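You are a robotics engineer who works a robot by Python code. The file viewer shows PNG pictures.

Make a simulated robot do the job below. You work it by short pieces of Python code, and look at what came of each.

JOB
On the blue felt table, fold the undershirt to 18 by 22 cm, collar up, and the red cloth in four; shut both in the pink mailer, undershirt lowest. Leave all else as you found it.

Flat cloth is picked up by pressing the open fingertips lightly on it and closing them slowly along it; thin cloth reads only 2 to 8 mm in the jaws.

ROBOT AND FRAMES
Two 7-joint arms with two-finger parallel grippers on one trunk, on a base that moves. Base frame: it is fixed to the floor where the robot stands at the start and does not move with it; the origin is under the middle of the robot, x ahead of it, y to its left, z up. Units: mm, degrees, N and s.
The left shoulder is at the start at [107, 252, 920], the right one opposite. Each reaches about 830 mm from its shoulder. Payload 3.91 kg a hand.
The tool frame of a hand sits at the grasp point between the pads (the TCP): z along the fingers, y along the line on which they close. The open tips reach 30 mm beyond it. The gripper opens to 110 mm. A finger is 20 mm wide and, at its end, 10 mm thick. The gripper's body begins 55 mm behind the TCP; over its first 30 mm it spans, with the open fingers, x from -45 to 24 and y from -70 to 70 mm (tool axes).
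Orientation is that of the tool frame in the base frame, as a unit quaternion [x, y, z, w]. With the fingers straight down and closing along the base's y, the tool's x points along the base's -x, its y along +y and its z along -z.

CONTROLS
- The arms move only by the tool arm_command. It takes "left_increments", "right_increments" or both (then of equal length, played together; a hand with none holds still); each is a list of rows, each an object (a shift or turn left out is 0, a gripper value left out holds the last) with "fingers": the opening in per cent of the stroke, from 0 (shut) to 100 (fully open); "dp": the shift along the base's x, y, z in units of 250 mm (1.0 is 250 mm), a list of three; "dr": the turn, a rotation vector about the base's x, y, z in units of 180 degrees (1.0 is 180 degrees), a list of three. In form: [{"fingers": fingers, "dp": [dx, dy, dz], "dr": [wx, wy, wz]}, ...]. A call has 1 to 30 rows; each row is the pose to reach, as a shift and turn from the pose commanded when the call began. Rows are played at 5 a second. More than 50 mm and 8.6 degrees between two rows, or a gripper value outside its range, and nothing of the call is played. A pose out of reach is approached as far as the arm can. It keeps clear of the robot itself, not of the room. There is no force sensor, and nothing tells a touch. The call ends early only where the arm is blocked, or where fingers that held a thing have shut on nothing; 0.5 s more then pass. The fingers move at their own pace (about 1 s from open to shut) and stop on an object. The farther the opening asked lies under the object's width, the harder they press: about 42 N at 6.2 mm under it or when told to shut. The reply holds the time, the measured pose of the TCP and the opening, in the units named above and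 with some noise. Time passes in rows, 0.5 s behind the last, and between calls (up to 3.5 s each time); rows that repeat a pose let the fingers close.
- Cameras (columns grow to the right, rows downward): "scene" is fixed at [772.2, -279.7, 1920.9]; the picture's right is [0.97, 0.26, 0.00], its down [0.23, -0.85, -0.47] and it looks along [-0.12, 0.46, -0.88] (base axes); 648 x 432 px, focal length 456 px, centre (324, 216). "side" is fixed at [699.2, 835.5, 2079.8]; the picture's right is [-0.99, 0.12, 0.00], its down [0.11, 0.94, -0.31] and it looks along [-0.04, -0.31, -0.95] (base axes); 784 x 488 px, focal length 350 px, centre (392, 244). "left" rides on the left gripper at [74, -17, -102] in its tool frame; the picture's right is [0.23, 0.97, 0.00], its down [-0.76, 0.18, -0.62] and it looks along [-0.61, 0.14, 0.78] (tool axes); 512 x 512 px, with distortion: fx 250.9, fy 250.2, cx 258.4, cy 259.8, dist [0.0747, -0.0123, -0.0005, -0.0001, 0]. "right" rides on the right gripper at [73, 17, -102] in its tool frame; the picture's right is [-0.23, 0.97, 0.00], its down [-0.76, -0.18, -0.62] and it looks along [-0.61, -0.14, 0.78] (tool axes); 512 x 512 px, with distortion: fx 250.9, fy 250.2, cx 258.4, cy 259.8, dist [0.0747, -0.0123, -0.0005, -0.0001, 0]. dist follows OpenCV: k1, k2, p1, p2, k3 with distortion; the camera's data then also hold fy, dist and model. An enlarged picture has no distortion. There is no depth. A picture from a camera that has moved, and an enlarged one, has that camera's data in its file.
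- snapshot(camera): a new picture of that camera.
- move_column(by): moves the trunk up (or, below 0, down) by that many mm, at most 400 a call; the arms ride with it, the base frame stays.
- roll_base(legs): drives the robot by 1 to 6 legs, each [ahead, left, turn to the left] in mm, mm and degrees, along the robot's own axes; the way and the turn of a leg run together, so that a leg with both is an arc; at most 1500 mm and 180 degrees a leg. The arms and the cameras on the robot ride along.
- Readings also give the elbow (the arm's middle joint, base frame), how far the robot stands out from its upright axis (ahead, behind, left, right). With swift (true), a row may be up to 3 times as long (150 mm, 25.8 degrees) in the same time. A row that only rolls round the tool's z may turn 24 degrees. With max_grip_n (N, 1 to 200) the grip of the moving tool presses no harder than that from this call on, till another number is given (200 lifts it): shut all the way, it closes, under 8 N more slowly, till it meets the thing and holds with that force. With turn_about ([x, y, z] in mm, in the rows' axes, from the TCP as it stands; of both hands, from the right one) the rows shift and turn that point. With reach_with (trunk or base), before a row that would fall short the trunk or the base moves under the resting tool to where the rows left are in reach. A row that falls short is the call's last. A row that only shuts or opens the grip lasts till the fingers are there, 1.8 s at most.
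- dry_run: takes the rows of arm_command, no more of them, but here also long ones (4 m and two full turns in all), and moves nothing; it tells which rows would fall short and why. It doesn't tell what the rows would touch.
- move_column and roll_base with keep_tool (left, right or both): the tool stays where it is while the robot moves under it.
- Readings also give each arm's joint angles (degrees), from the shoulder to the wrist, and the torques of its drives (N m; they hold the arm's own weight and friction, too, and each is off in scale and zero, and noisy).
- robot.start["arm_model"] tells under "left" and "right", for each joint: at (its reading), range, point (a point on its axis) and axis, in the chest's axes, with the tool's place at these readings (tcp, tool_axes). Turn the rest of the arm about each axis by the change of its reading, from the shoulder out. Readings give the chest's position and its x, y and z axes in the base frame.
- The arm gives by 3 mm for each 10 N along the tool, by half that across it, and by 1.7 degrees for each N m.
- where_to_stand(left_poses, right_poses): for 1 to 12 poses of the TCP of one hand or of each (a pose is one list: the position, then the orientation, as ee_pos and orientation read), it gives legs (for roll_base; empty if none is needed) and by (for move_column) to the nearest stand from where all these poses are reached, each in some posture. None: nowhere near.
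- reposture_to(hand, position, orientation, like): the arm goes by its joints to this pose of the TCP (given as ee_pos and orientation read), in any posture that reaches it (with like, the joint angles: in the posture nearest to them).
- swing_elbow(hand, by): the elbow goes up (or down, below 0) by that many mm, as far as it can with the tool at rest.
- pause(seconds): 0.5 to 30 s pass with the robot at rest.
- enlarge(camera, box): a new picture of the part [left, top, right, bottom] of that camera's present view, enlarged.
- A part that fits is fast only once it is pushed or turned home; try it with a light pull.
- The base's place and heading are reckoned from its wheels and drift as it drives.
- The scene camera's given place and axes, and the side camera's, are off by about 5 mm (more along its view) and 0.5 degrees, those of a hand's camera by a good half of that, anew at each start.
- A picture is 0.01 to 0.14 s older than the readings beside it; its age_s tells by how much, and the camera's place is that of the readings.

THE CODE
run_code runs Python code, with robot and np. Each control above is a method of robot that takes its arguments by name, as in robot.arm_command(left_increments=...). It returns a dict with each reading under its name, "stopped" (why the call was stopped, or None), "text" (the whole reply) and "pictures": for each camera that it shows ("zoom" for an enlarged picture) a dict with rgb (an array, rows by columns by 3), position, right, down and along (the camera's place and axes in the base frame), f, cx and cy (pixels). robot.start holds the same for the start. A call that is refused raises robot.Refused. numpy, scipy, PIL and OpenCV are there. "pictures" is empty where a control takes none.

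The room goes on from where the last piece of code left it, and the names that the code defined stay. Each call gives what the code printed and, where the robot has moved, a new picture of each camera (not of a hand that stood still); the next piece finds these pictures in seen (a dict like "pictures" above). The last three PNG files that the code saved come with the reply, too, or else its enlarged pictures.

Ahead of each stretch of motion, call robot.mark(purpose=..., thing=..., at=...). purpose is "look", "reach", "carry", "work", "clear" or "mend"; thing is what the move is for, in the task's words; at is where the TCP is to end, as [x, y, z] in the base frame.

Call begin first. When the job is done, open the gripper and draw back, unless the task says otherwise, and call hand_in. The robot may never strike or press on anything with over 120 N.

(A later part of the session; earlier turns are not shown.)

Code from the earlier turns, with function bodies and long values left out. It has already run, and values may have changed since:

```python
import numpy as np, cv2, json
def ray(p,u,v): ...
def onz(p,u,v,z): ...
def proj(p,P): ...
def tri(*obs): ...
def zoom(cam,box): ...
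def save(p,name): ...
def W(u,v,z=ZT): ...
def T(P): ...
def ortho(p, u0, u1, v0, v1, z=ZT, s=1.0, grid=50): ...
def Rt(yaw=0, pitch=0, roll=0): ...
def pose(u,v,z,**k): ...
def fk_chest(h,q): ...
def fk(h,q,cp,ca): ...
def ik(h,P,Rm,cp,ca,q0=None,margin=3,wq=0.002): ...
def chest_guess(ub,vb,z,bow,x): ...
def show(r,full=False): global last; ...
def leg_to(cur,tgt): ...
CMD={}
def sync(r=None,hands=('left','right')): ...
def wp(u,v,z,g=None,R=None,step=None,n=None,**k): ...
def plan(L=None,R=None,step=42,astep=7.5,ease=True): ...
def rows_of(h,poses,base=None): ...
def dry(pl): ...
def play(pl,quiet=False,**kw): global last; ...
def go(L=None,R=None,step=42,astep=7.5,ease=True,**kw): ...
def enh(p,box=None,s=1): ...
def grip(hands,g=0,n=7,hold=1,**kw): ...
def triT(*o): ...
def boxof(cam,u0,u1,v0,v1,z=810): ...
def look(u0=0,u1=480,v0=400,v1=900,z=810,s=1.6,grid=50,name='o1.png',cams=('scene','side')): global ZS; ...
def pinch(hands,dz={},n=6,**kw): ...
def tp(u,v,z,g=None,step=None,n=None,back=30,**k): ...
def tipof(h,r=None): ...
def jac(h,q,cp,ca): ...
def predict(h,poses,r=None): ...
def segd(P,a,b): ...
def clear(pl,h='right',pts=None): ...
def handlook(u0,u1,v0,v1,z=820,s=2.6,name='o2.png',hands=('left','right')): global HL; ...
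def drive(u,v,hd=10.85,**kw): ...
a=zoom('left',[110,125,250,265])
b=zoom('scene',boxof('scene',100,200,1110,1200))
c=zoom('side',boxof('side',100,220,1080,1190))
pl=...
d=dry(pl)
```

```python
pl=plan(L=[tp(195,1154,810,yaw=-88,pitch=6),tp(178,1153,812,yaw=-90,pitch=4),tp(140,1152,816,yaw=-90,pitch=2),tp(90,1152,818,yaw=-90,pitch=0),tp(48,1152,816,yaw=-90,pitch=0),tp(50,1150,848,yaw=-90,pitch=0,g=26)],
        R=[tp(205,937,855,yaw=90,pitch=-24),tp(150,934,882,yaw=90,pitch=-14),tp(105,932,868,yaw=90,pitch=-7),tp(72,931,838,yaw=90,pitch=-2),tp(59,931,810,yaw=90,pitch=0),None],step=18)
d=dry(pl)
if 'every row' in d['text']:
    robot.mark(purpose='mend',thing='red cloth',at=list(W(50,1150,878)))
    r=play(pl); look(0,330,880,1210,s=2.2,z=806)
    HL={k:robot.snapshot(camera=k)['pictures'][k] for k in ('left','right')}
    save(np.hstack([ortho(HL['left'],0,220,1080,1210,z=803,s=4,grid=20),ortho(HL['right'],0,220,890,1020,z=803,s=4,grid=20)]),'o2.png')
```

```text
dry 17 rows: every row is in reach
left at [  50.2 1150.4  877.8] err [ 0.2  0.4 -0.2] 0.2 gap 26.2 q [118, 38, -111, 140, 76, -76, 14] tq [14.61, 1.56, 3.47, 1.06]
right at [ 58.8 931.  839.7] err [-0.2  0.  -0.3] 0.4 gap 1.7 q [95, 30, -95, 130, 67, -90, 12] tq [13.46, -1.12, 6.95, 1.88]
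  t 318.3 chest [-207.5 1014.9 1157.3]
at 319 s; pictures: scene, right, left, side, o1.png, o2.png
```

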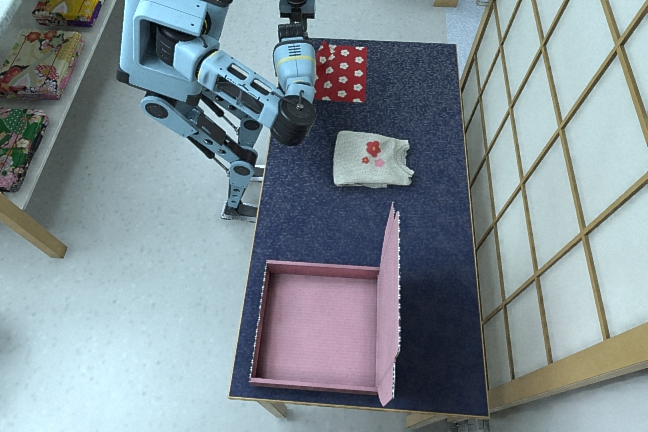

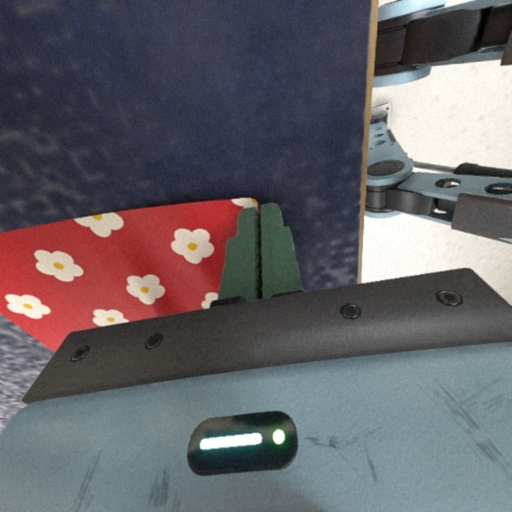

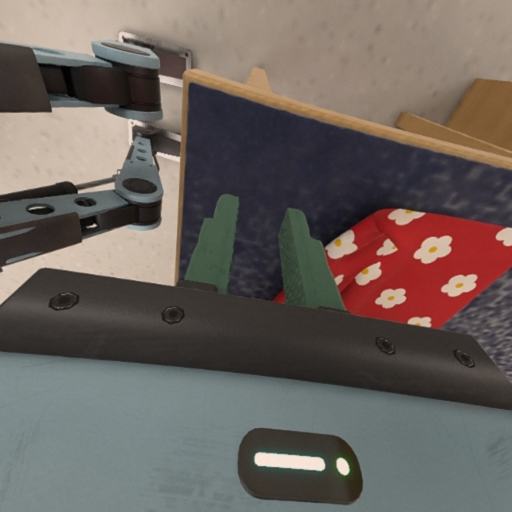

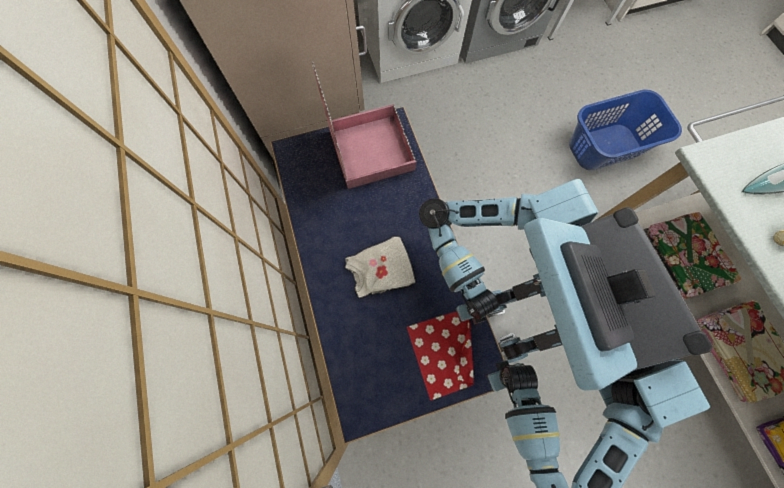

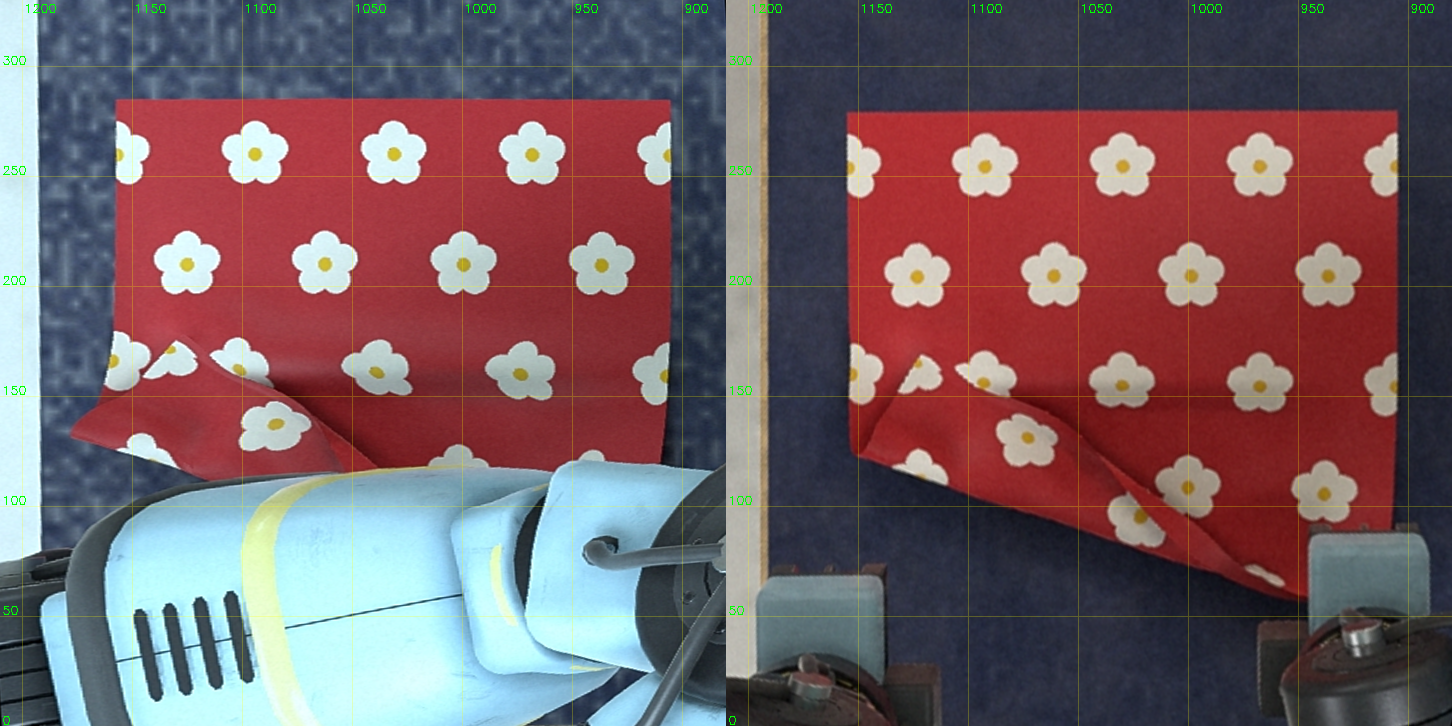

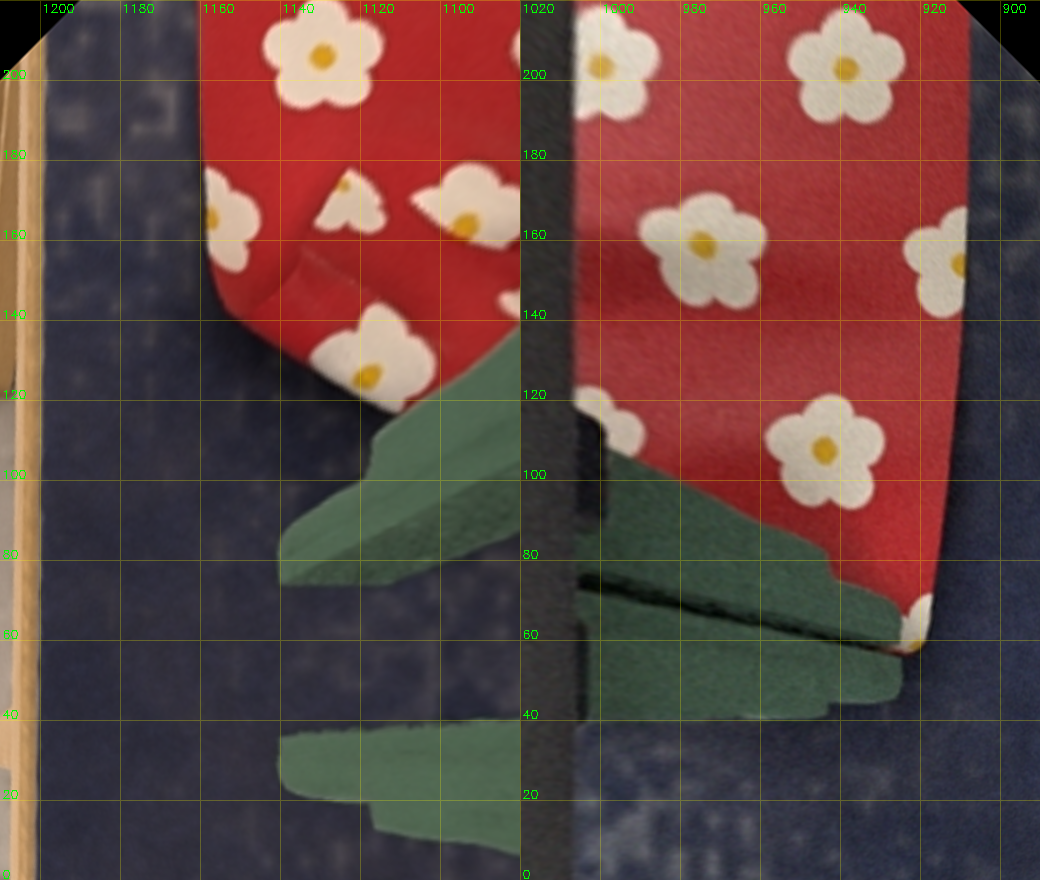

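```python
pl=plan(R=[tp(59,931,812,yaw=90,g=22,n=3),tp(62,930,850,yaw=90,g=26),tp(170,926,865,yaw=90),tp(259,924,842,yaw=90,g=26)],
        L=[None,tp(62,1150,855,yaw=-90),tp(170,1147,865,yaw=-90),tp(261,1144,842,yaw=-90,g=26)],step=34)
d=dry(pl)
if 'every row' in d['text']:
    robot.mark(purpose='mend',thing='red cloth',at=list(W(261,1144,832)))
    r=play(pl); look(0,330,880,1210,s=2.2,z=806)
    HL={k:robot.snapshot(camera=k)['pictures'][k] for k in ('left','right')}
    save(np.hstack([ortho(HL['left'],140,310,1080,1200,z=803,s=5,grid=10),ortho(HL['right'],140,310,880,1000,z=802,s=5,grid=10)]),'o2.png')
```

```text
dry 12 rows: every row is in reach
left at [ 261.  1144.5  872. ] err [0.  0.5 0. ] 0.2 gap 26.2 q [117, 30, -107, 96, 90, -74, -24] tq [20.34, 1.66, 5.39, -0.58]
right at [259.3 924.8 871.5] err [ 0.3  0.8 -0.5] 0.4 gap 26.0 q [103, 24, -88, 92, 78, -88, -22] tq [18.72, -1.18, 8.29, 0.37]
  t 323.3 chest [-207.7 1014.9 1157.5]
at 323 s; pictures: scene, right, left, side, o1.png, o2.png
```

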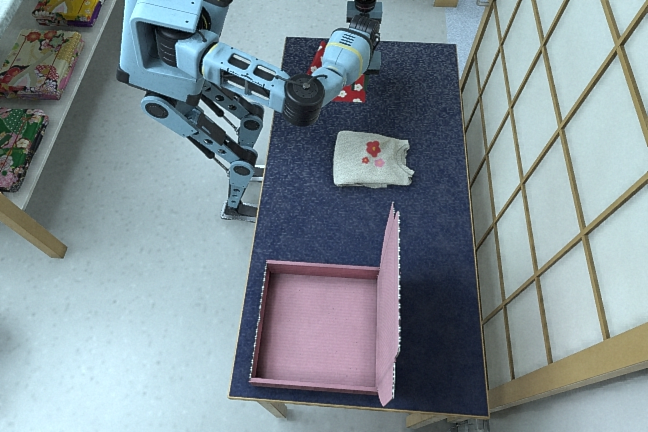

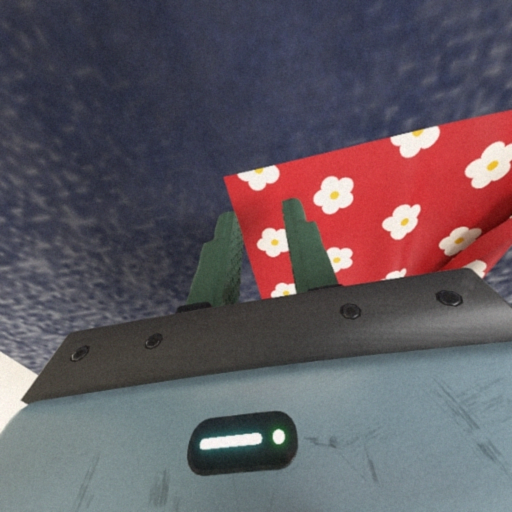

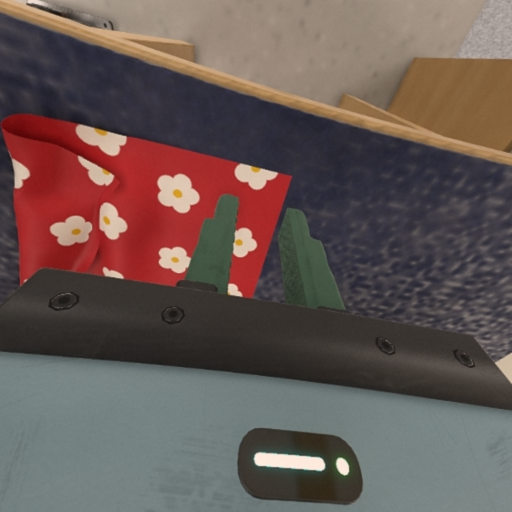

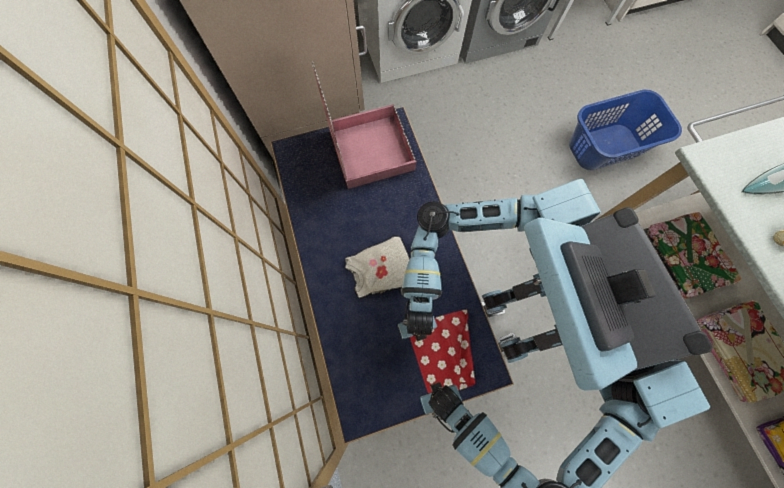

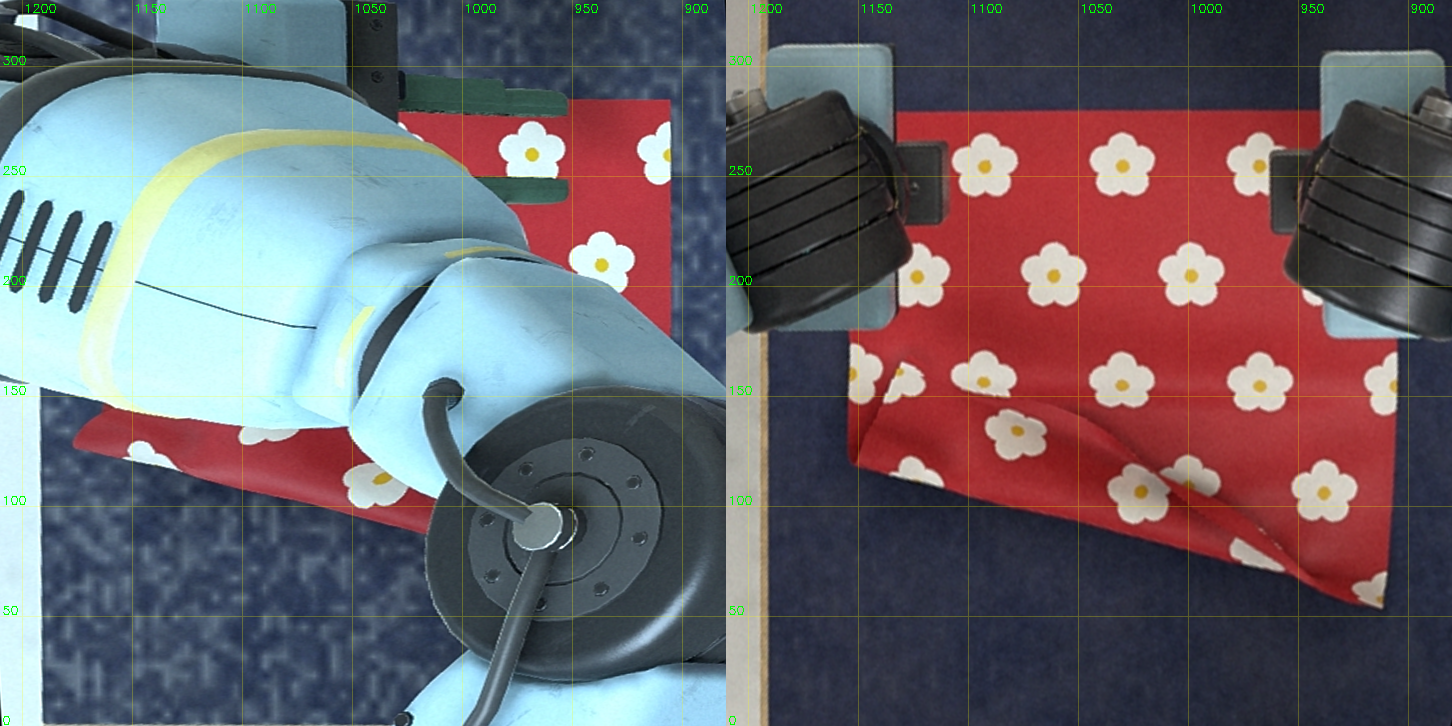

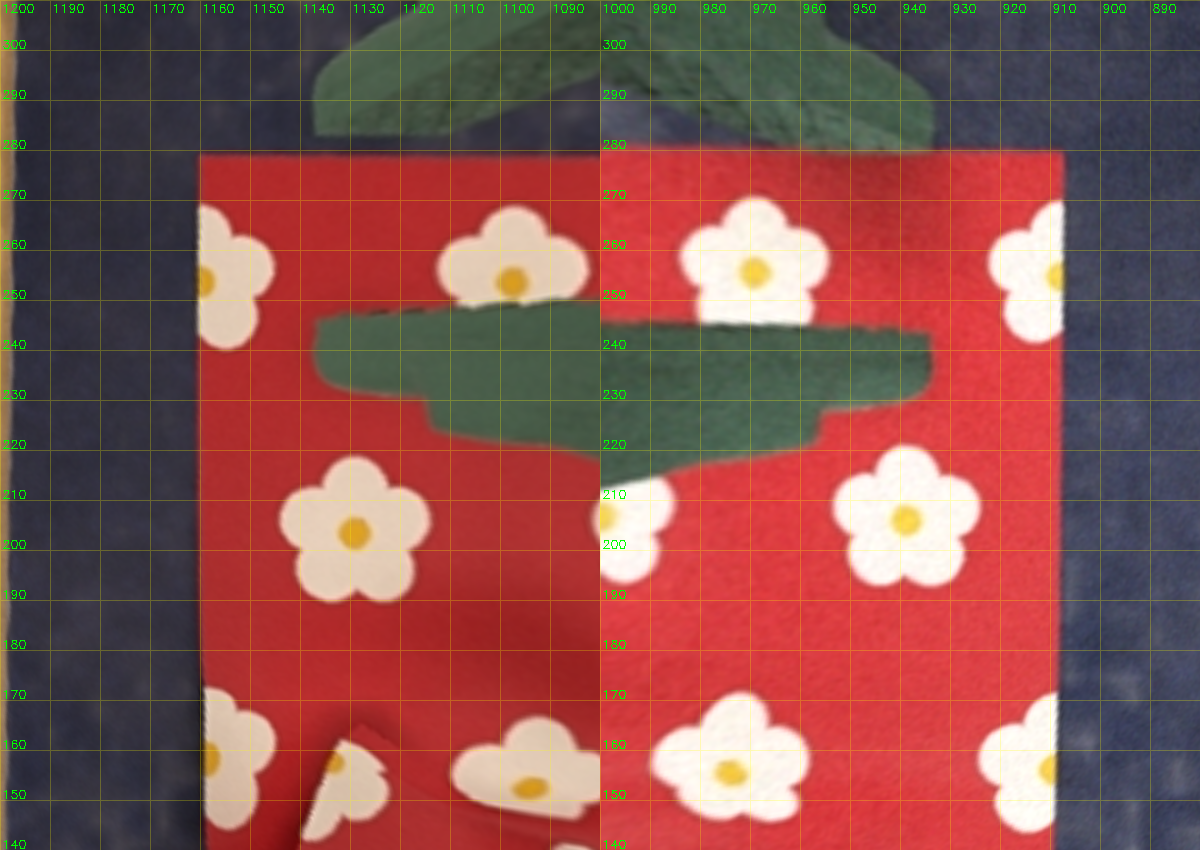

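```python
import inspect
look(0,400,820,1220,z=805,s=2)
handlook(0,400,820,1220,z=805,s=2)
print(tipof('left'), tipof('right'))
```

```text
[ 260.9 1144.5  842. ] [259.3 924.6 841.5]
at 323 s; pictures: o1.png, o2.png
```

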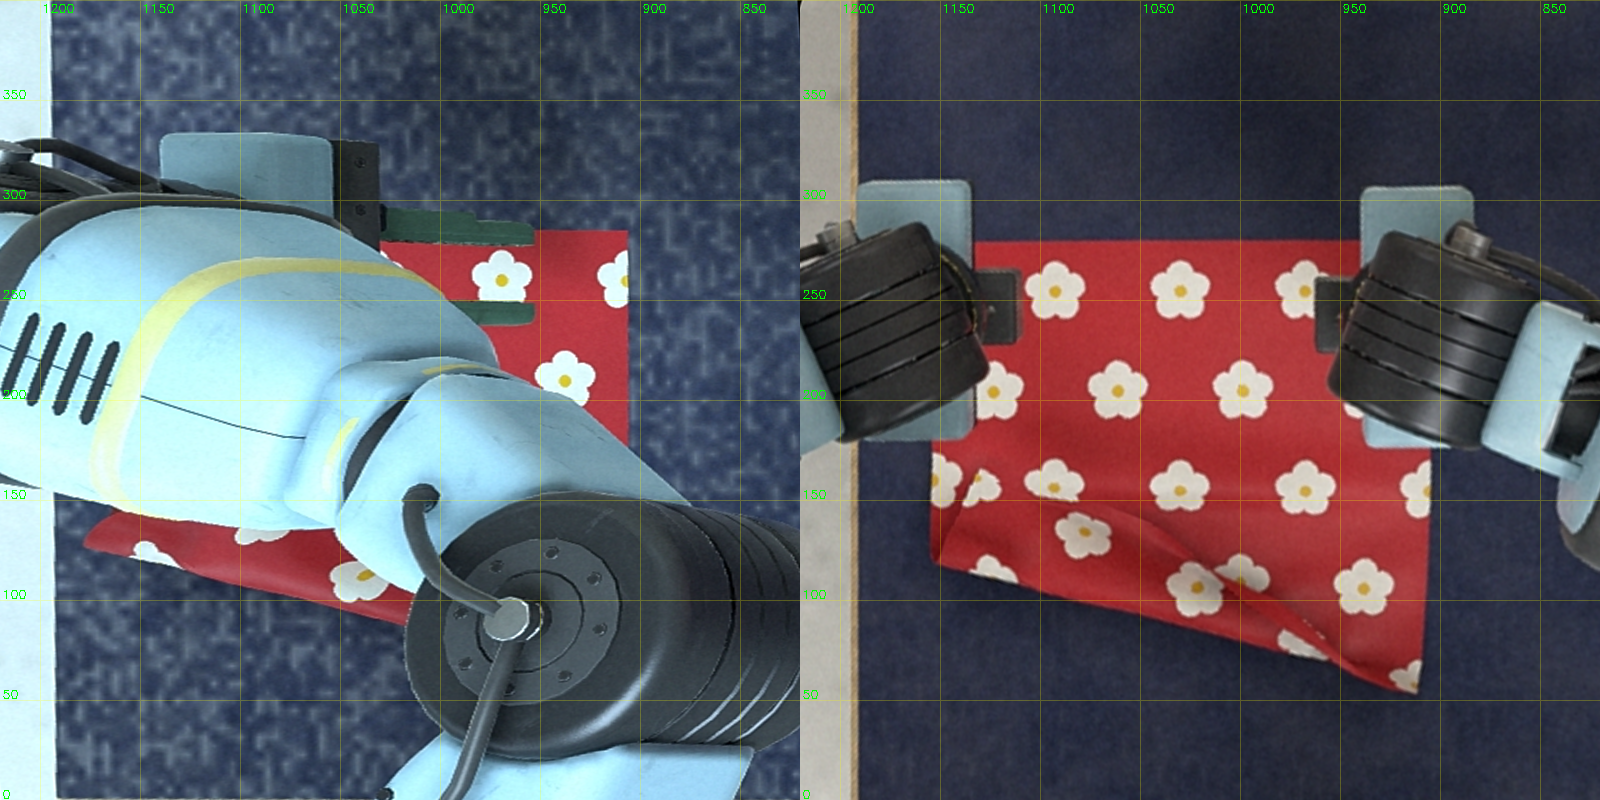

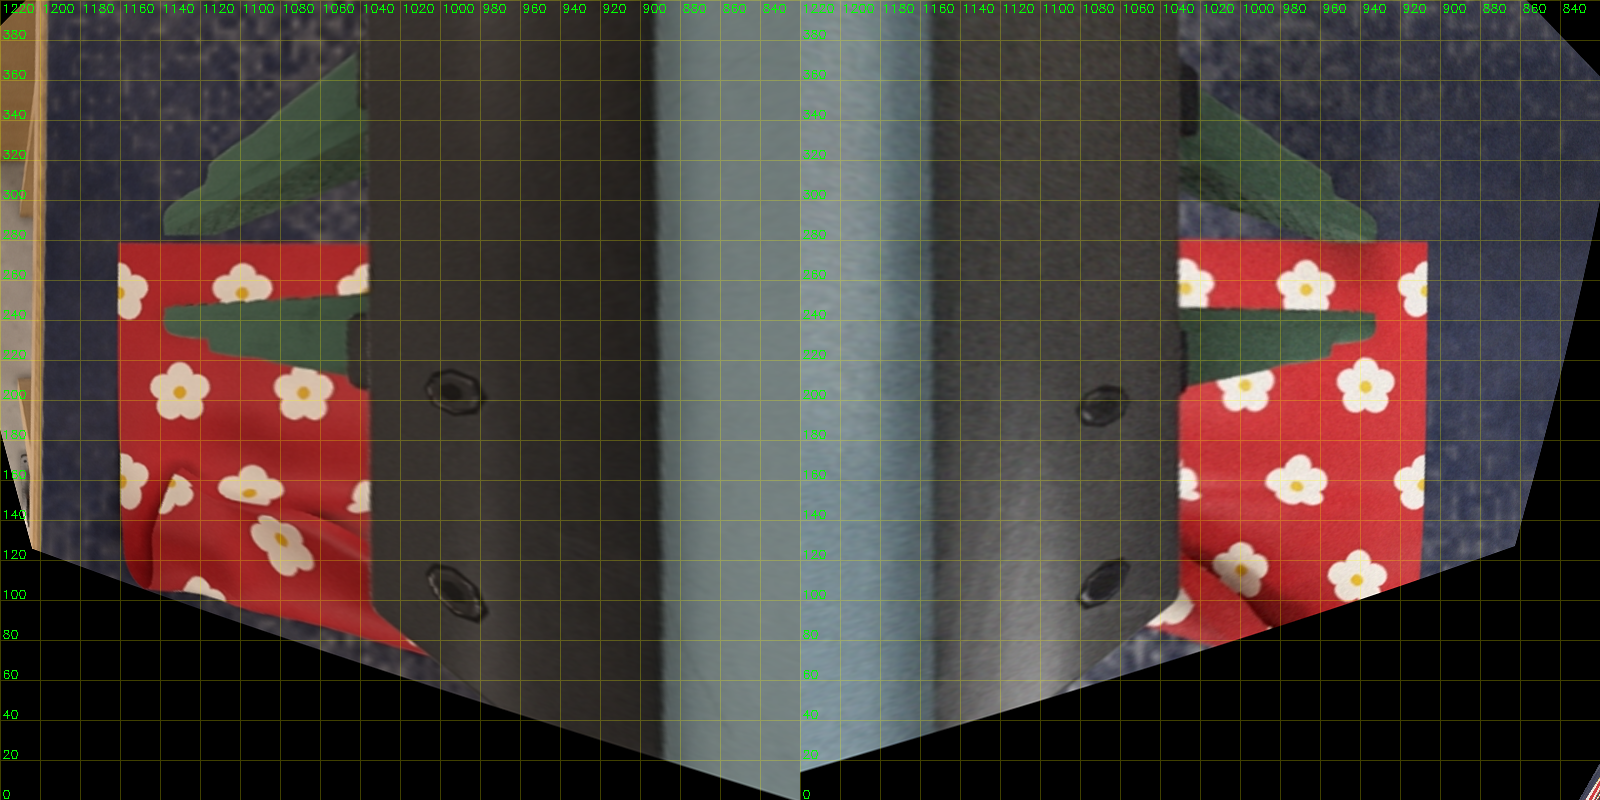

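```python
robot.mark(purpose='reach',thing='red cloth, far corners',at=W(260,1144,831).tolist())
r=go(L=[tp(260,1144,812,yaw=-90),tp(260,1144,801,yaw=-90,step=8)],R=[tp(261,924,811,yaw=90),tp(261,924,800,yaw=90,step=8)],step=25)
print(tipof('left'),tipof('right'))
handlook(160,340,860,1200,z=805,s=2.3)
```

```text
left at [ 260.2 1144.4  833. ] err [0.2 0.4 2. ] 0.2 gap 26.2 q [113, 28, -108, 94, 86, -71, -23] tq [17.06, 0.62, 3.78, -0.31]
right at [260.9 924.5 831.9] err [-0.1  0.5  1.9] 0.4 gap 26.0 q [99, 23, -89, 89, 75, -84, -23] tq [16.47, -1.48, 7.12, 0.32]
  t 324.5 chest [-208.3 1014.9 1157.5]
[ 260.2 1144.3  803. ] [261.  924.3 801.9]
at 325 s; pictures: scene, right, left, side, o2.png
```

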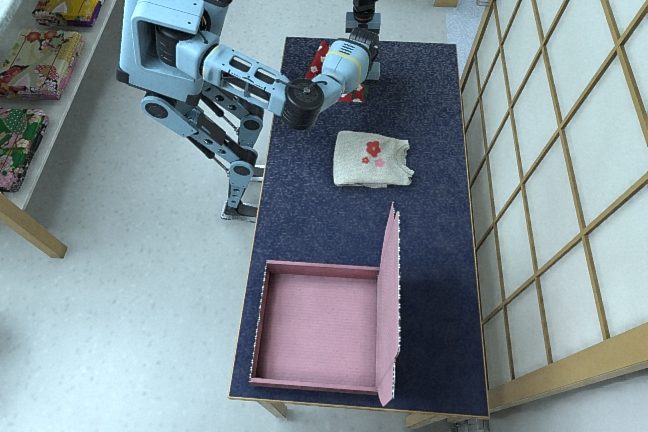

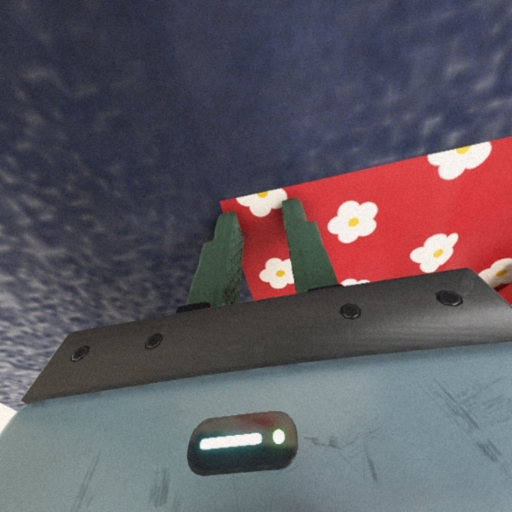

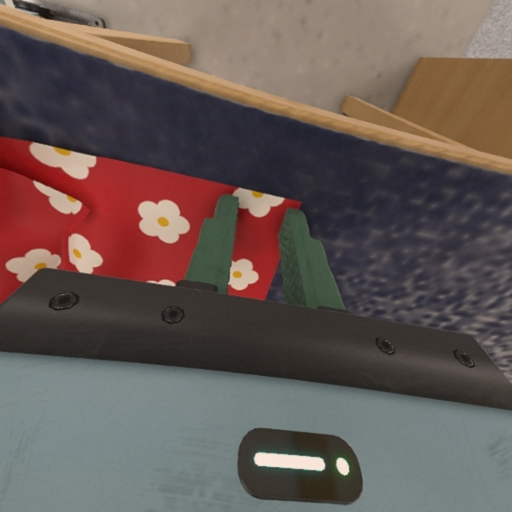

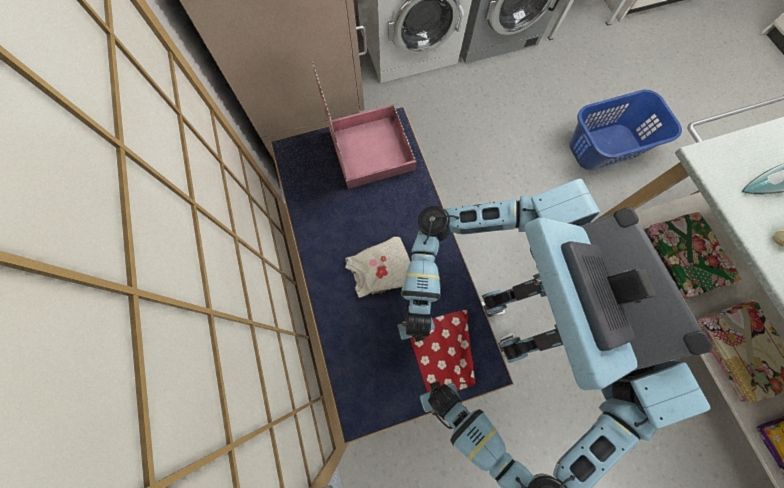

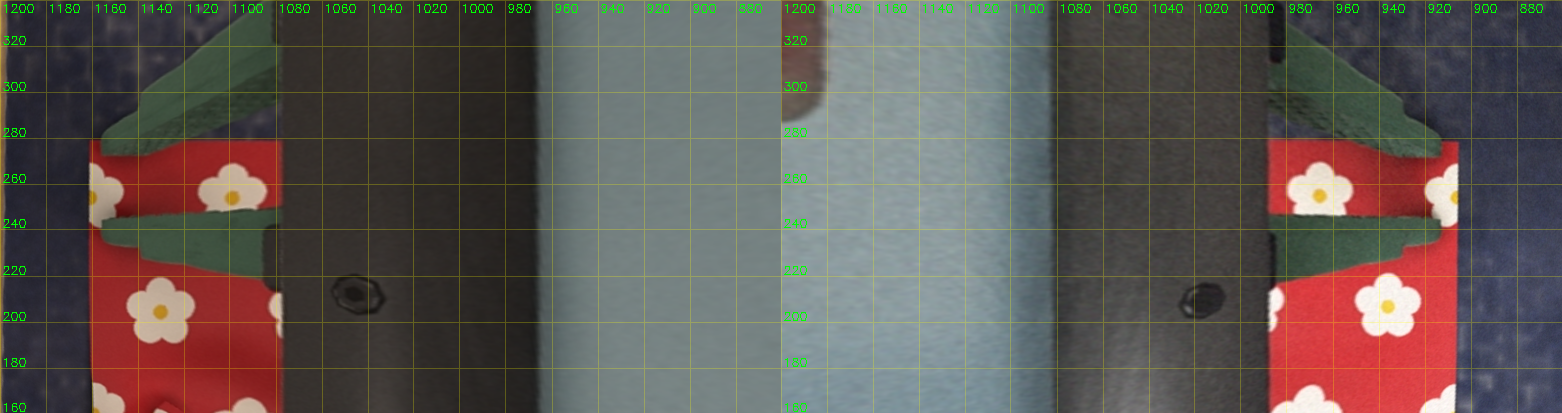

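```python
r=pinch(['left','right'],n=5)
print(tipof('left'),tipof('right'))
a=zoom('left',[190,140,350,300]); b=zoom('right',[170,140,330,300])
save(np.hstack([a['rgb'],b['rgb']]),'o2.png')
```

```text
left at [ 259.8 1143.9  833. ] err [-0.2 -0.1  2. ] 0.2 gap 0.0 q [113, 28, -108, 94, 86, -71, -23] tq [18.16, 1.35, 3.75, -0.28]
right at [260.8 924.7 831.9] err [-0.2  0.7  1.9] 0.4 gap 0.0 q [99, 24, -89, 90, 75, -84, -23] tq [16.28, -1.32, 6.83, 0.42]
  t 326.9 chest [-208.3 1014.9 1157.3]
[ 259.8 1143.8  803. ] [261.  924.7 801.9]
at 327 s; pictures: scene, right, left, side, o2.png
```

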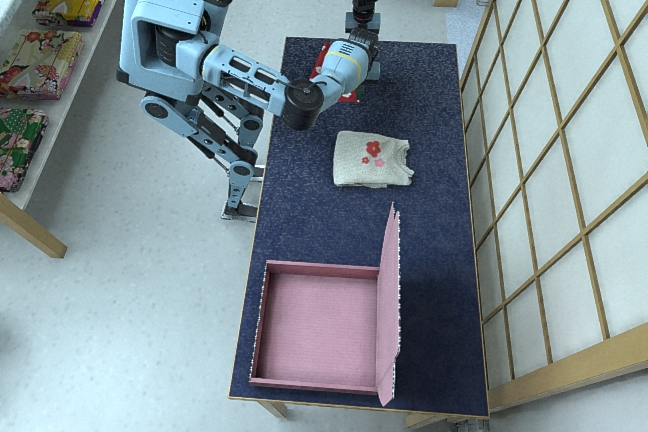

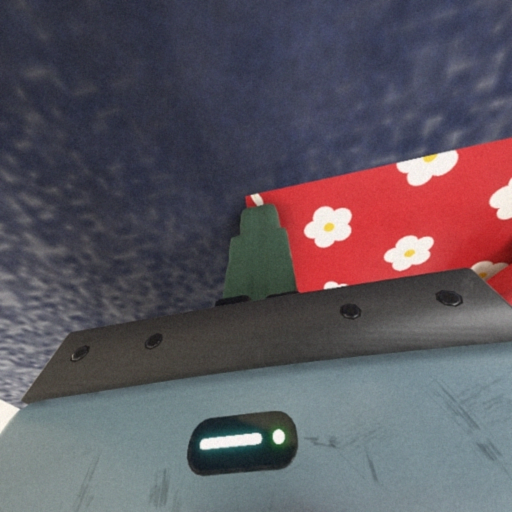

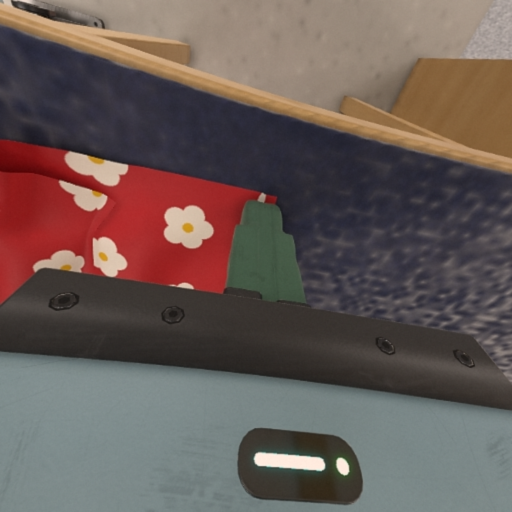

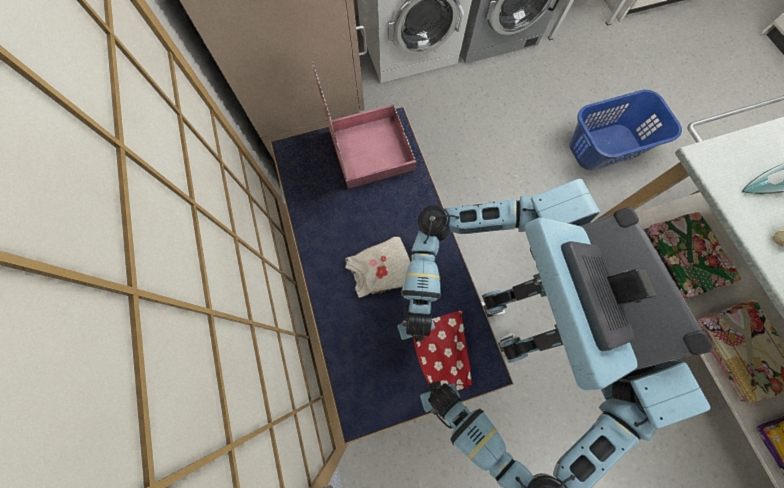

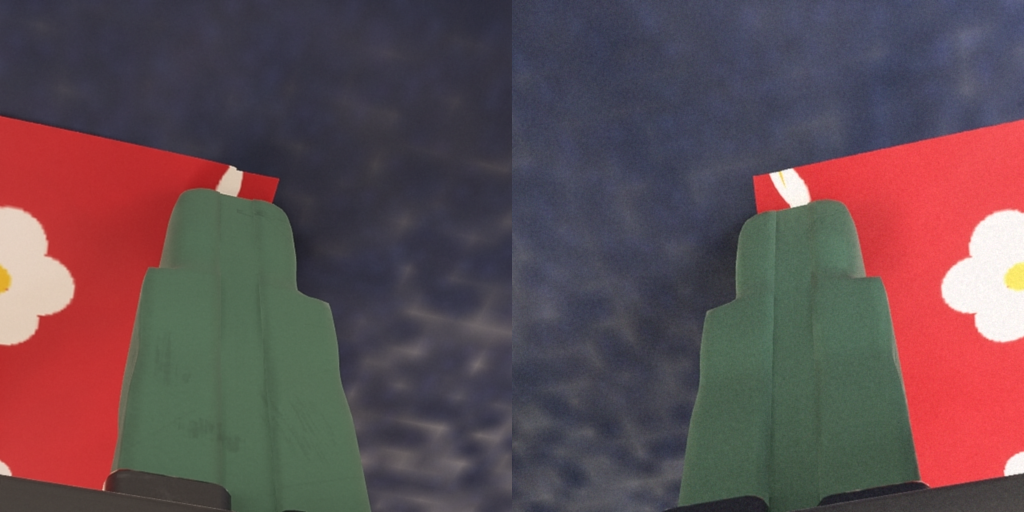

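```python
robot.mark(purpose='work',thing='red cloth, lift far corners',at=W(260,1142,848).tolist())
r=go(L=[tp(260,1143,817,yaw=-90)],R=[tp(261,925,816,yaw=90)],step=8)
print(tipof('left'),tipof('right'))
a=zoom('left',[170,120,370,320]); b=zoom('right',[150,120,350,320])
save(np.hstack([a['rgb'],b['rgb']]),'o2.png')
```

```text
left at [ 260.4 1143.3  847. ] err [0.4 0.3 0. ] 0.2 gap 0.0 q [114, 29, -107, 95, 87, -72, -23] tq [20.37, 1.51, 5.19, -0.24]
right at [261.  925.1 845.9] err [ 0.   0.1 -0.1] 0.4 gap 0.0 q [100, 24, -88, 91, 76, -86, -23] tq [18.34, -0.8, 8.18, 0.72]
  t 328.2 chest [-207.5 1014.8 1157.4]
[ 260.5 1143.4  817. ] [261.2 925.1 815.9]
at 328 s; pictures: scene, right, left, side, o2.png
```

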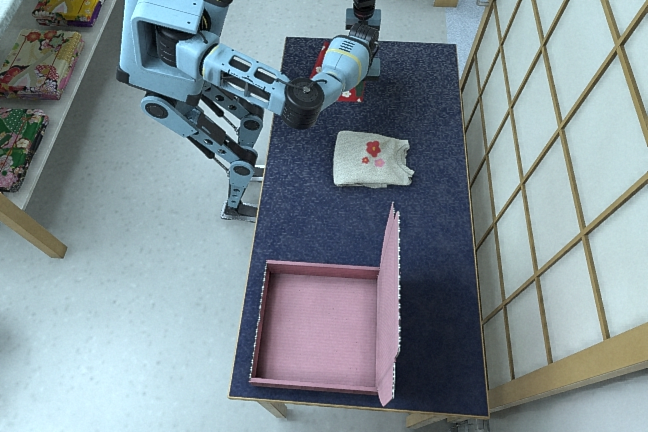

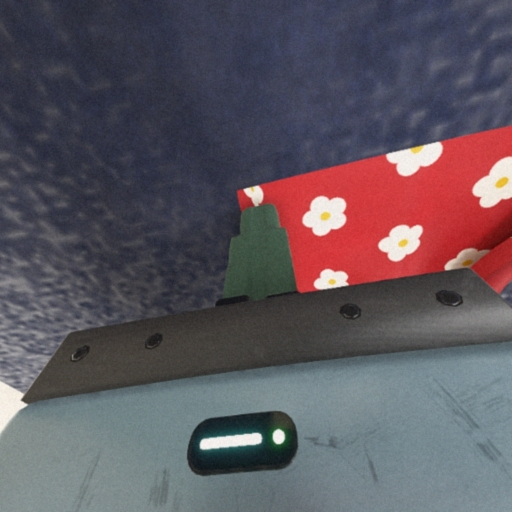

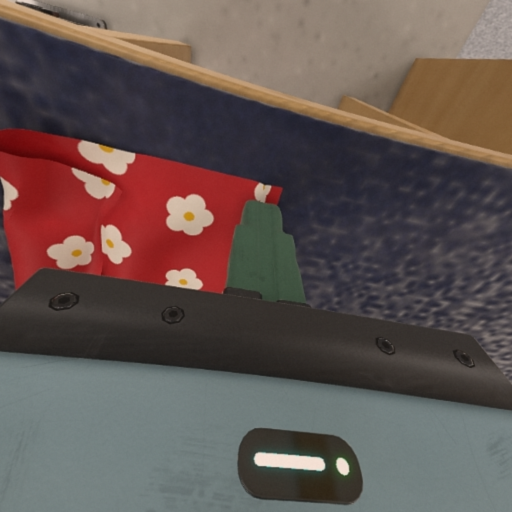

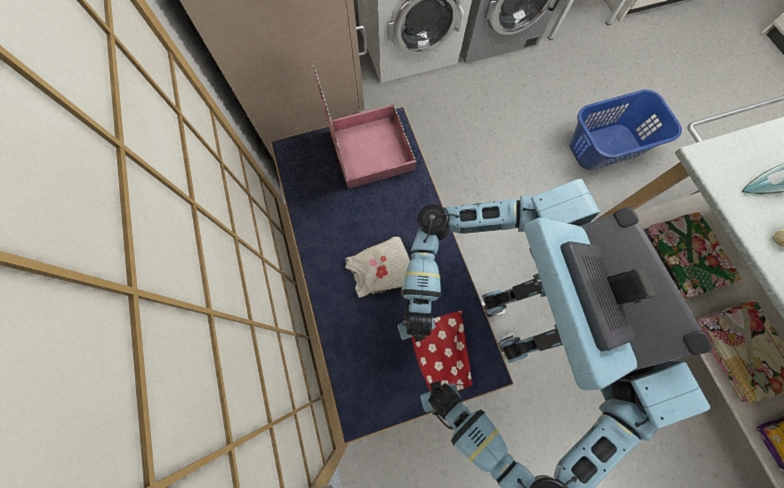

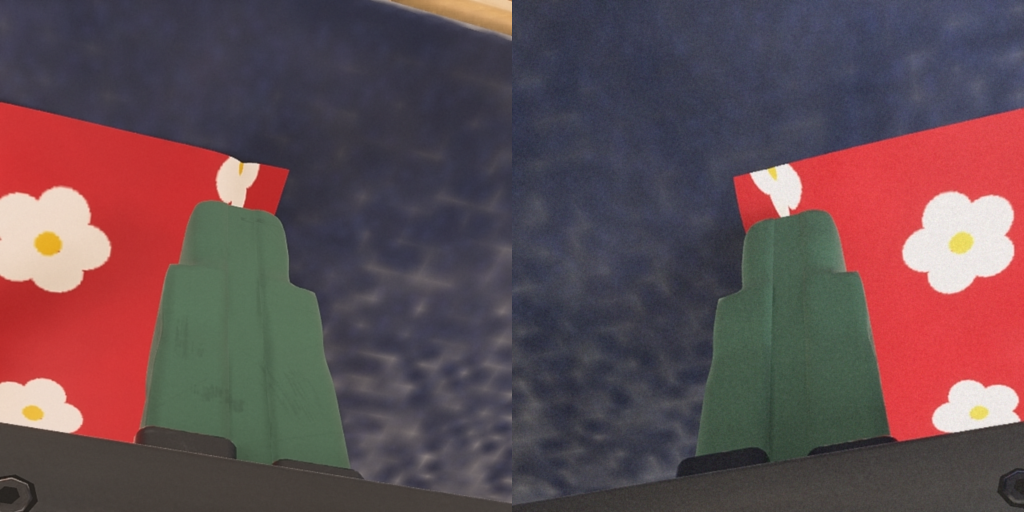

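```python
handlook(100,340,860,1200,z=805,s=2.3)
look(0,400,820,1220,z=805,s=2)
```

```text
at 328 s; pictures: o2.png, o1.png
```

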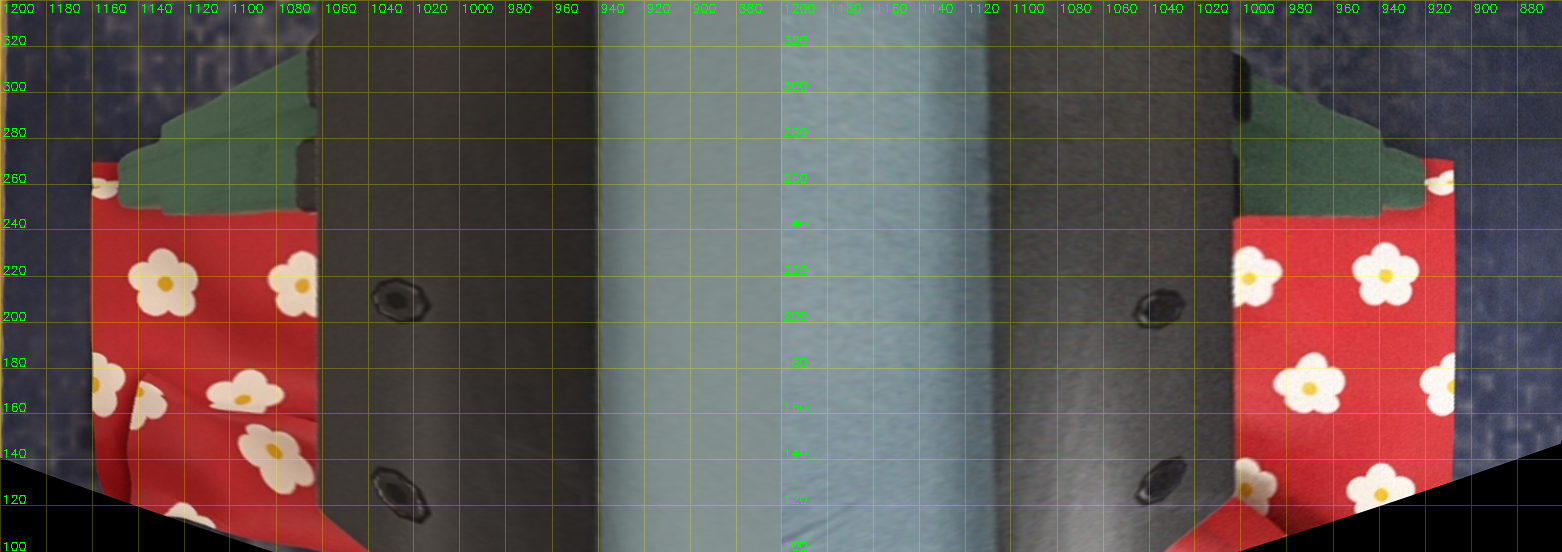

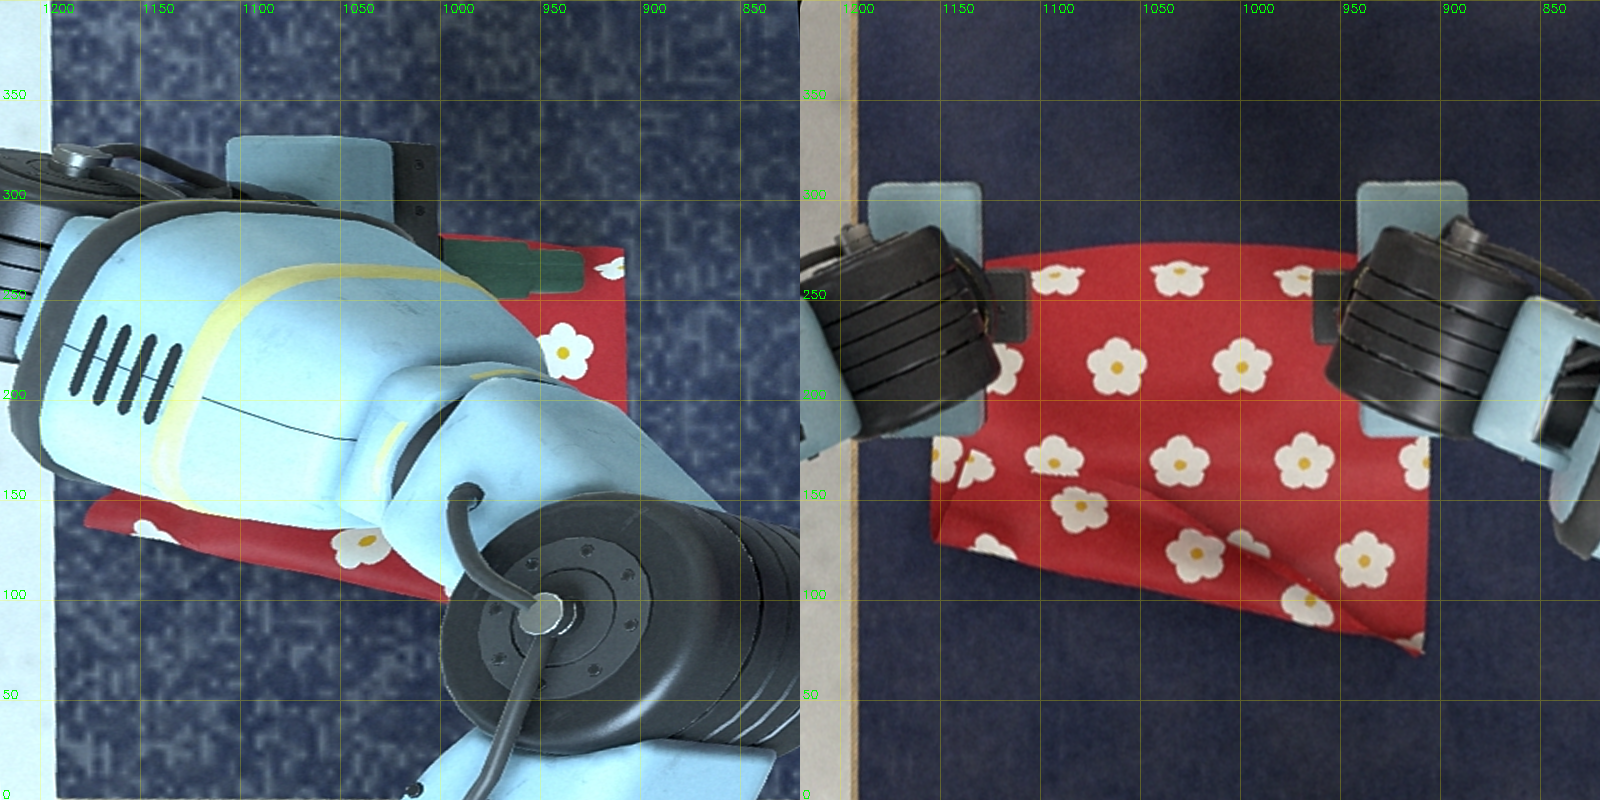

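```python
robot.mark(purpose='mend',thing='red cloth, far corners, wider pinch',at=W(248,1144,831).tolist())
def rows(h,lst,**k):
    out=[]
    for (u,v,z,g) in lst:
        w=tp(u,v,z,**k); out.append(dict(p=w['p'],R=w['R'],g=g))
    return out
print(CMD['left']['g'],last['left_finger_gap'])
sL=[(260,808,0),(260,802,0),(260,801.5,4),(260,801.5,13),(260,801.5,22),(260,801.5,27),(260,801.5,27)]
pl={'left':rows('left',[(u,1144,z,g) for u,z,g in sL],yaw=-90),'right':rows('right',[(u+1,924,z-1,g) for u,z,g in sL],yaw=90)}
r=play(pl)
handlook(100,340,860,1200,z=805,s=2.3)
```

```text
0 0.0
left at [ 259.7 1144.3  833. ] err [-0.3  0.3  1.5] 0.2 gap 26.5 q [113, 28, -108, 94, 86, -71, -24] tq [18.59, 1.39, 4.04, -0.94]
right at [260.6 924.8 831.6] err [-0.4  0.8  1.1] 0.2 gap 26.7 q [99, 23, -89, 90, 74, -84, -23] tq [16.57, -0.51, 7.18, 1.05]
  t 334.7 chest [-208.2 1014.8 1157.8]
at 335 s; pictures: scene, right, left, side, o2.png
```

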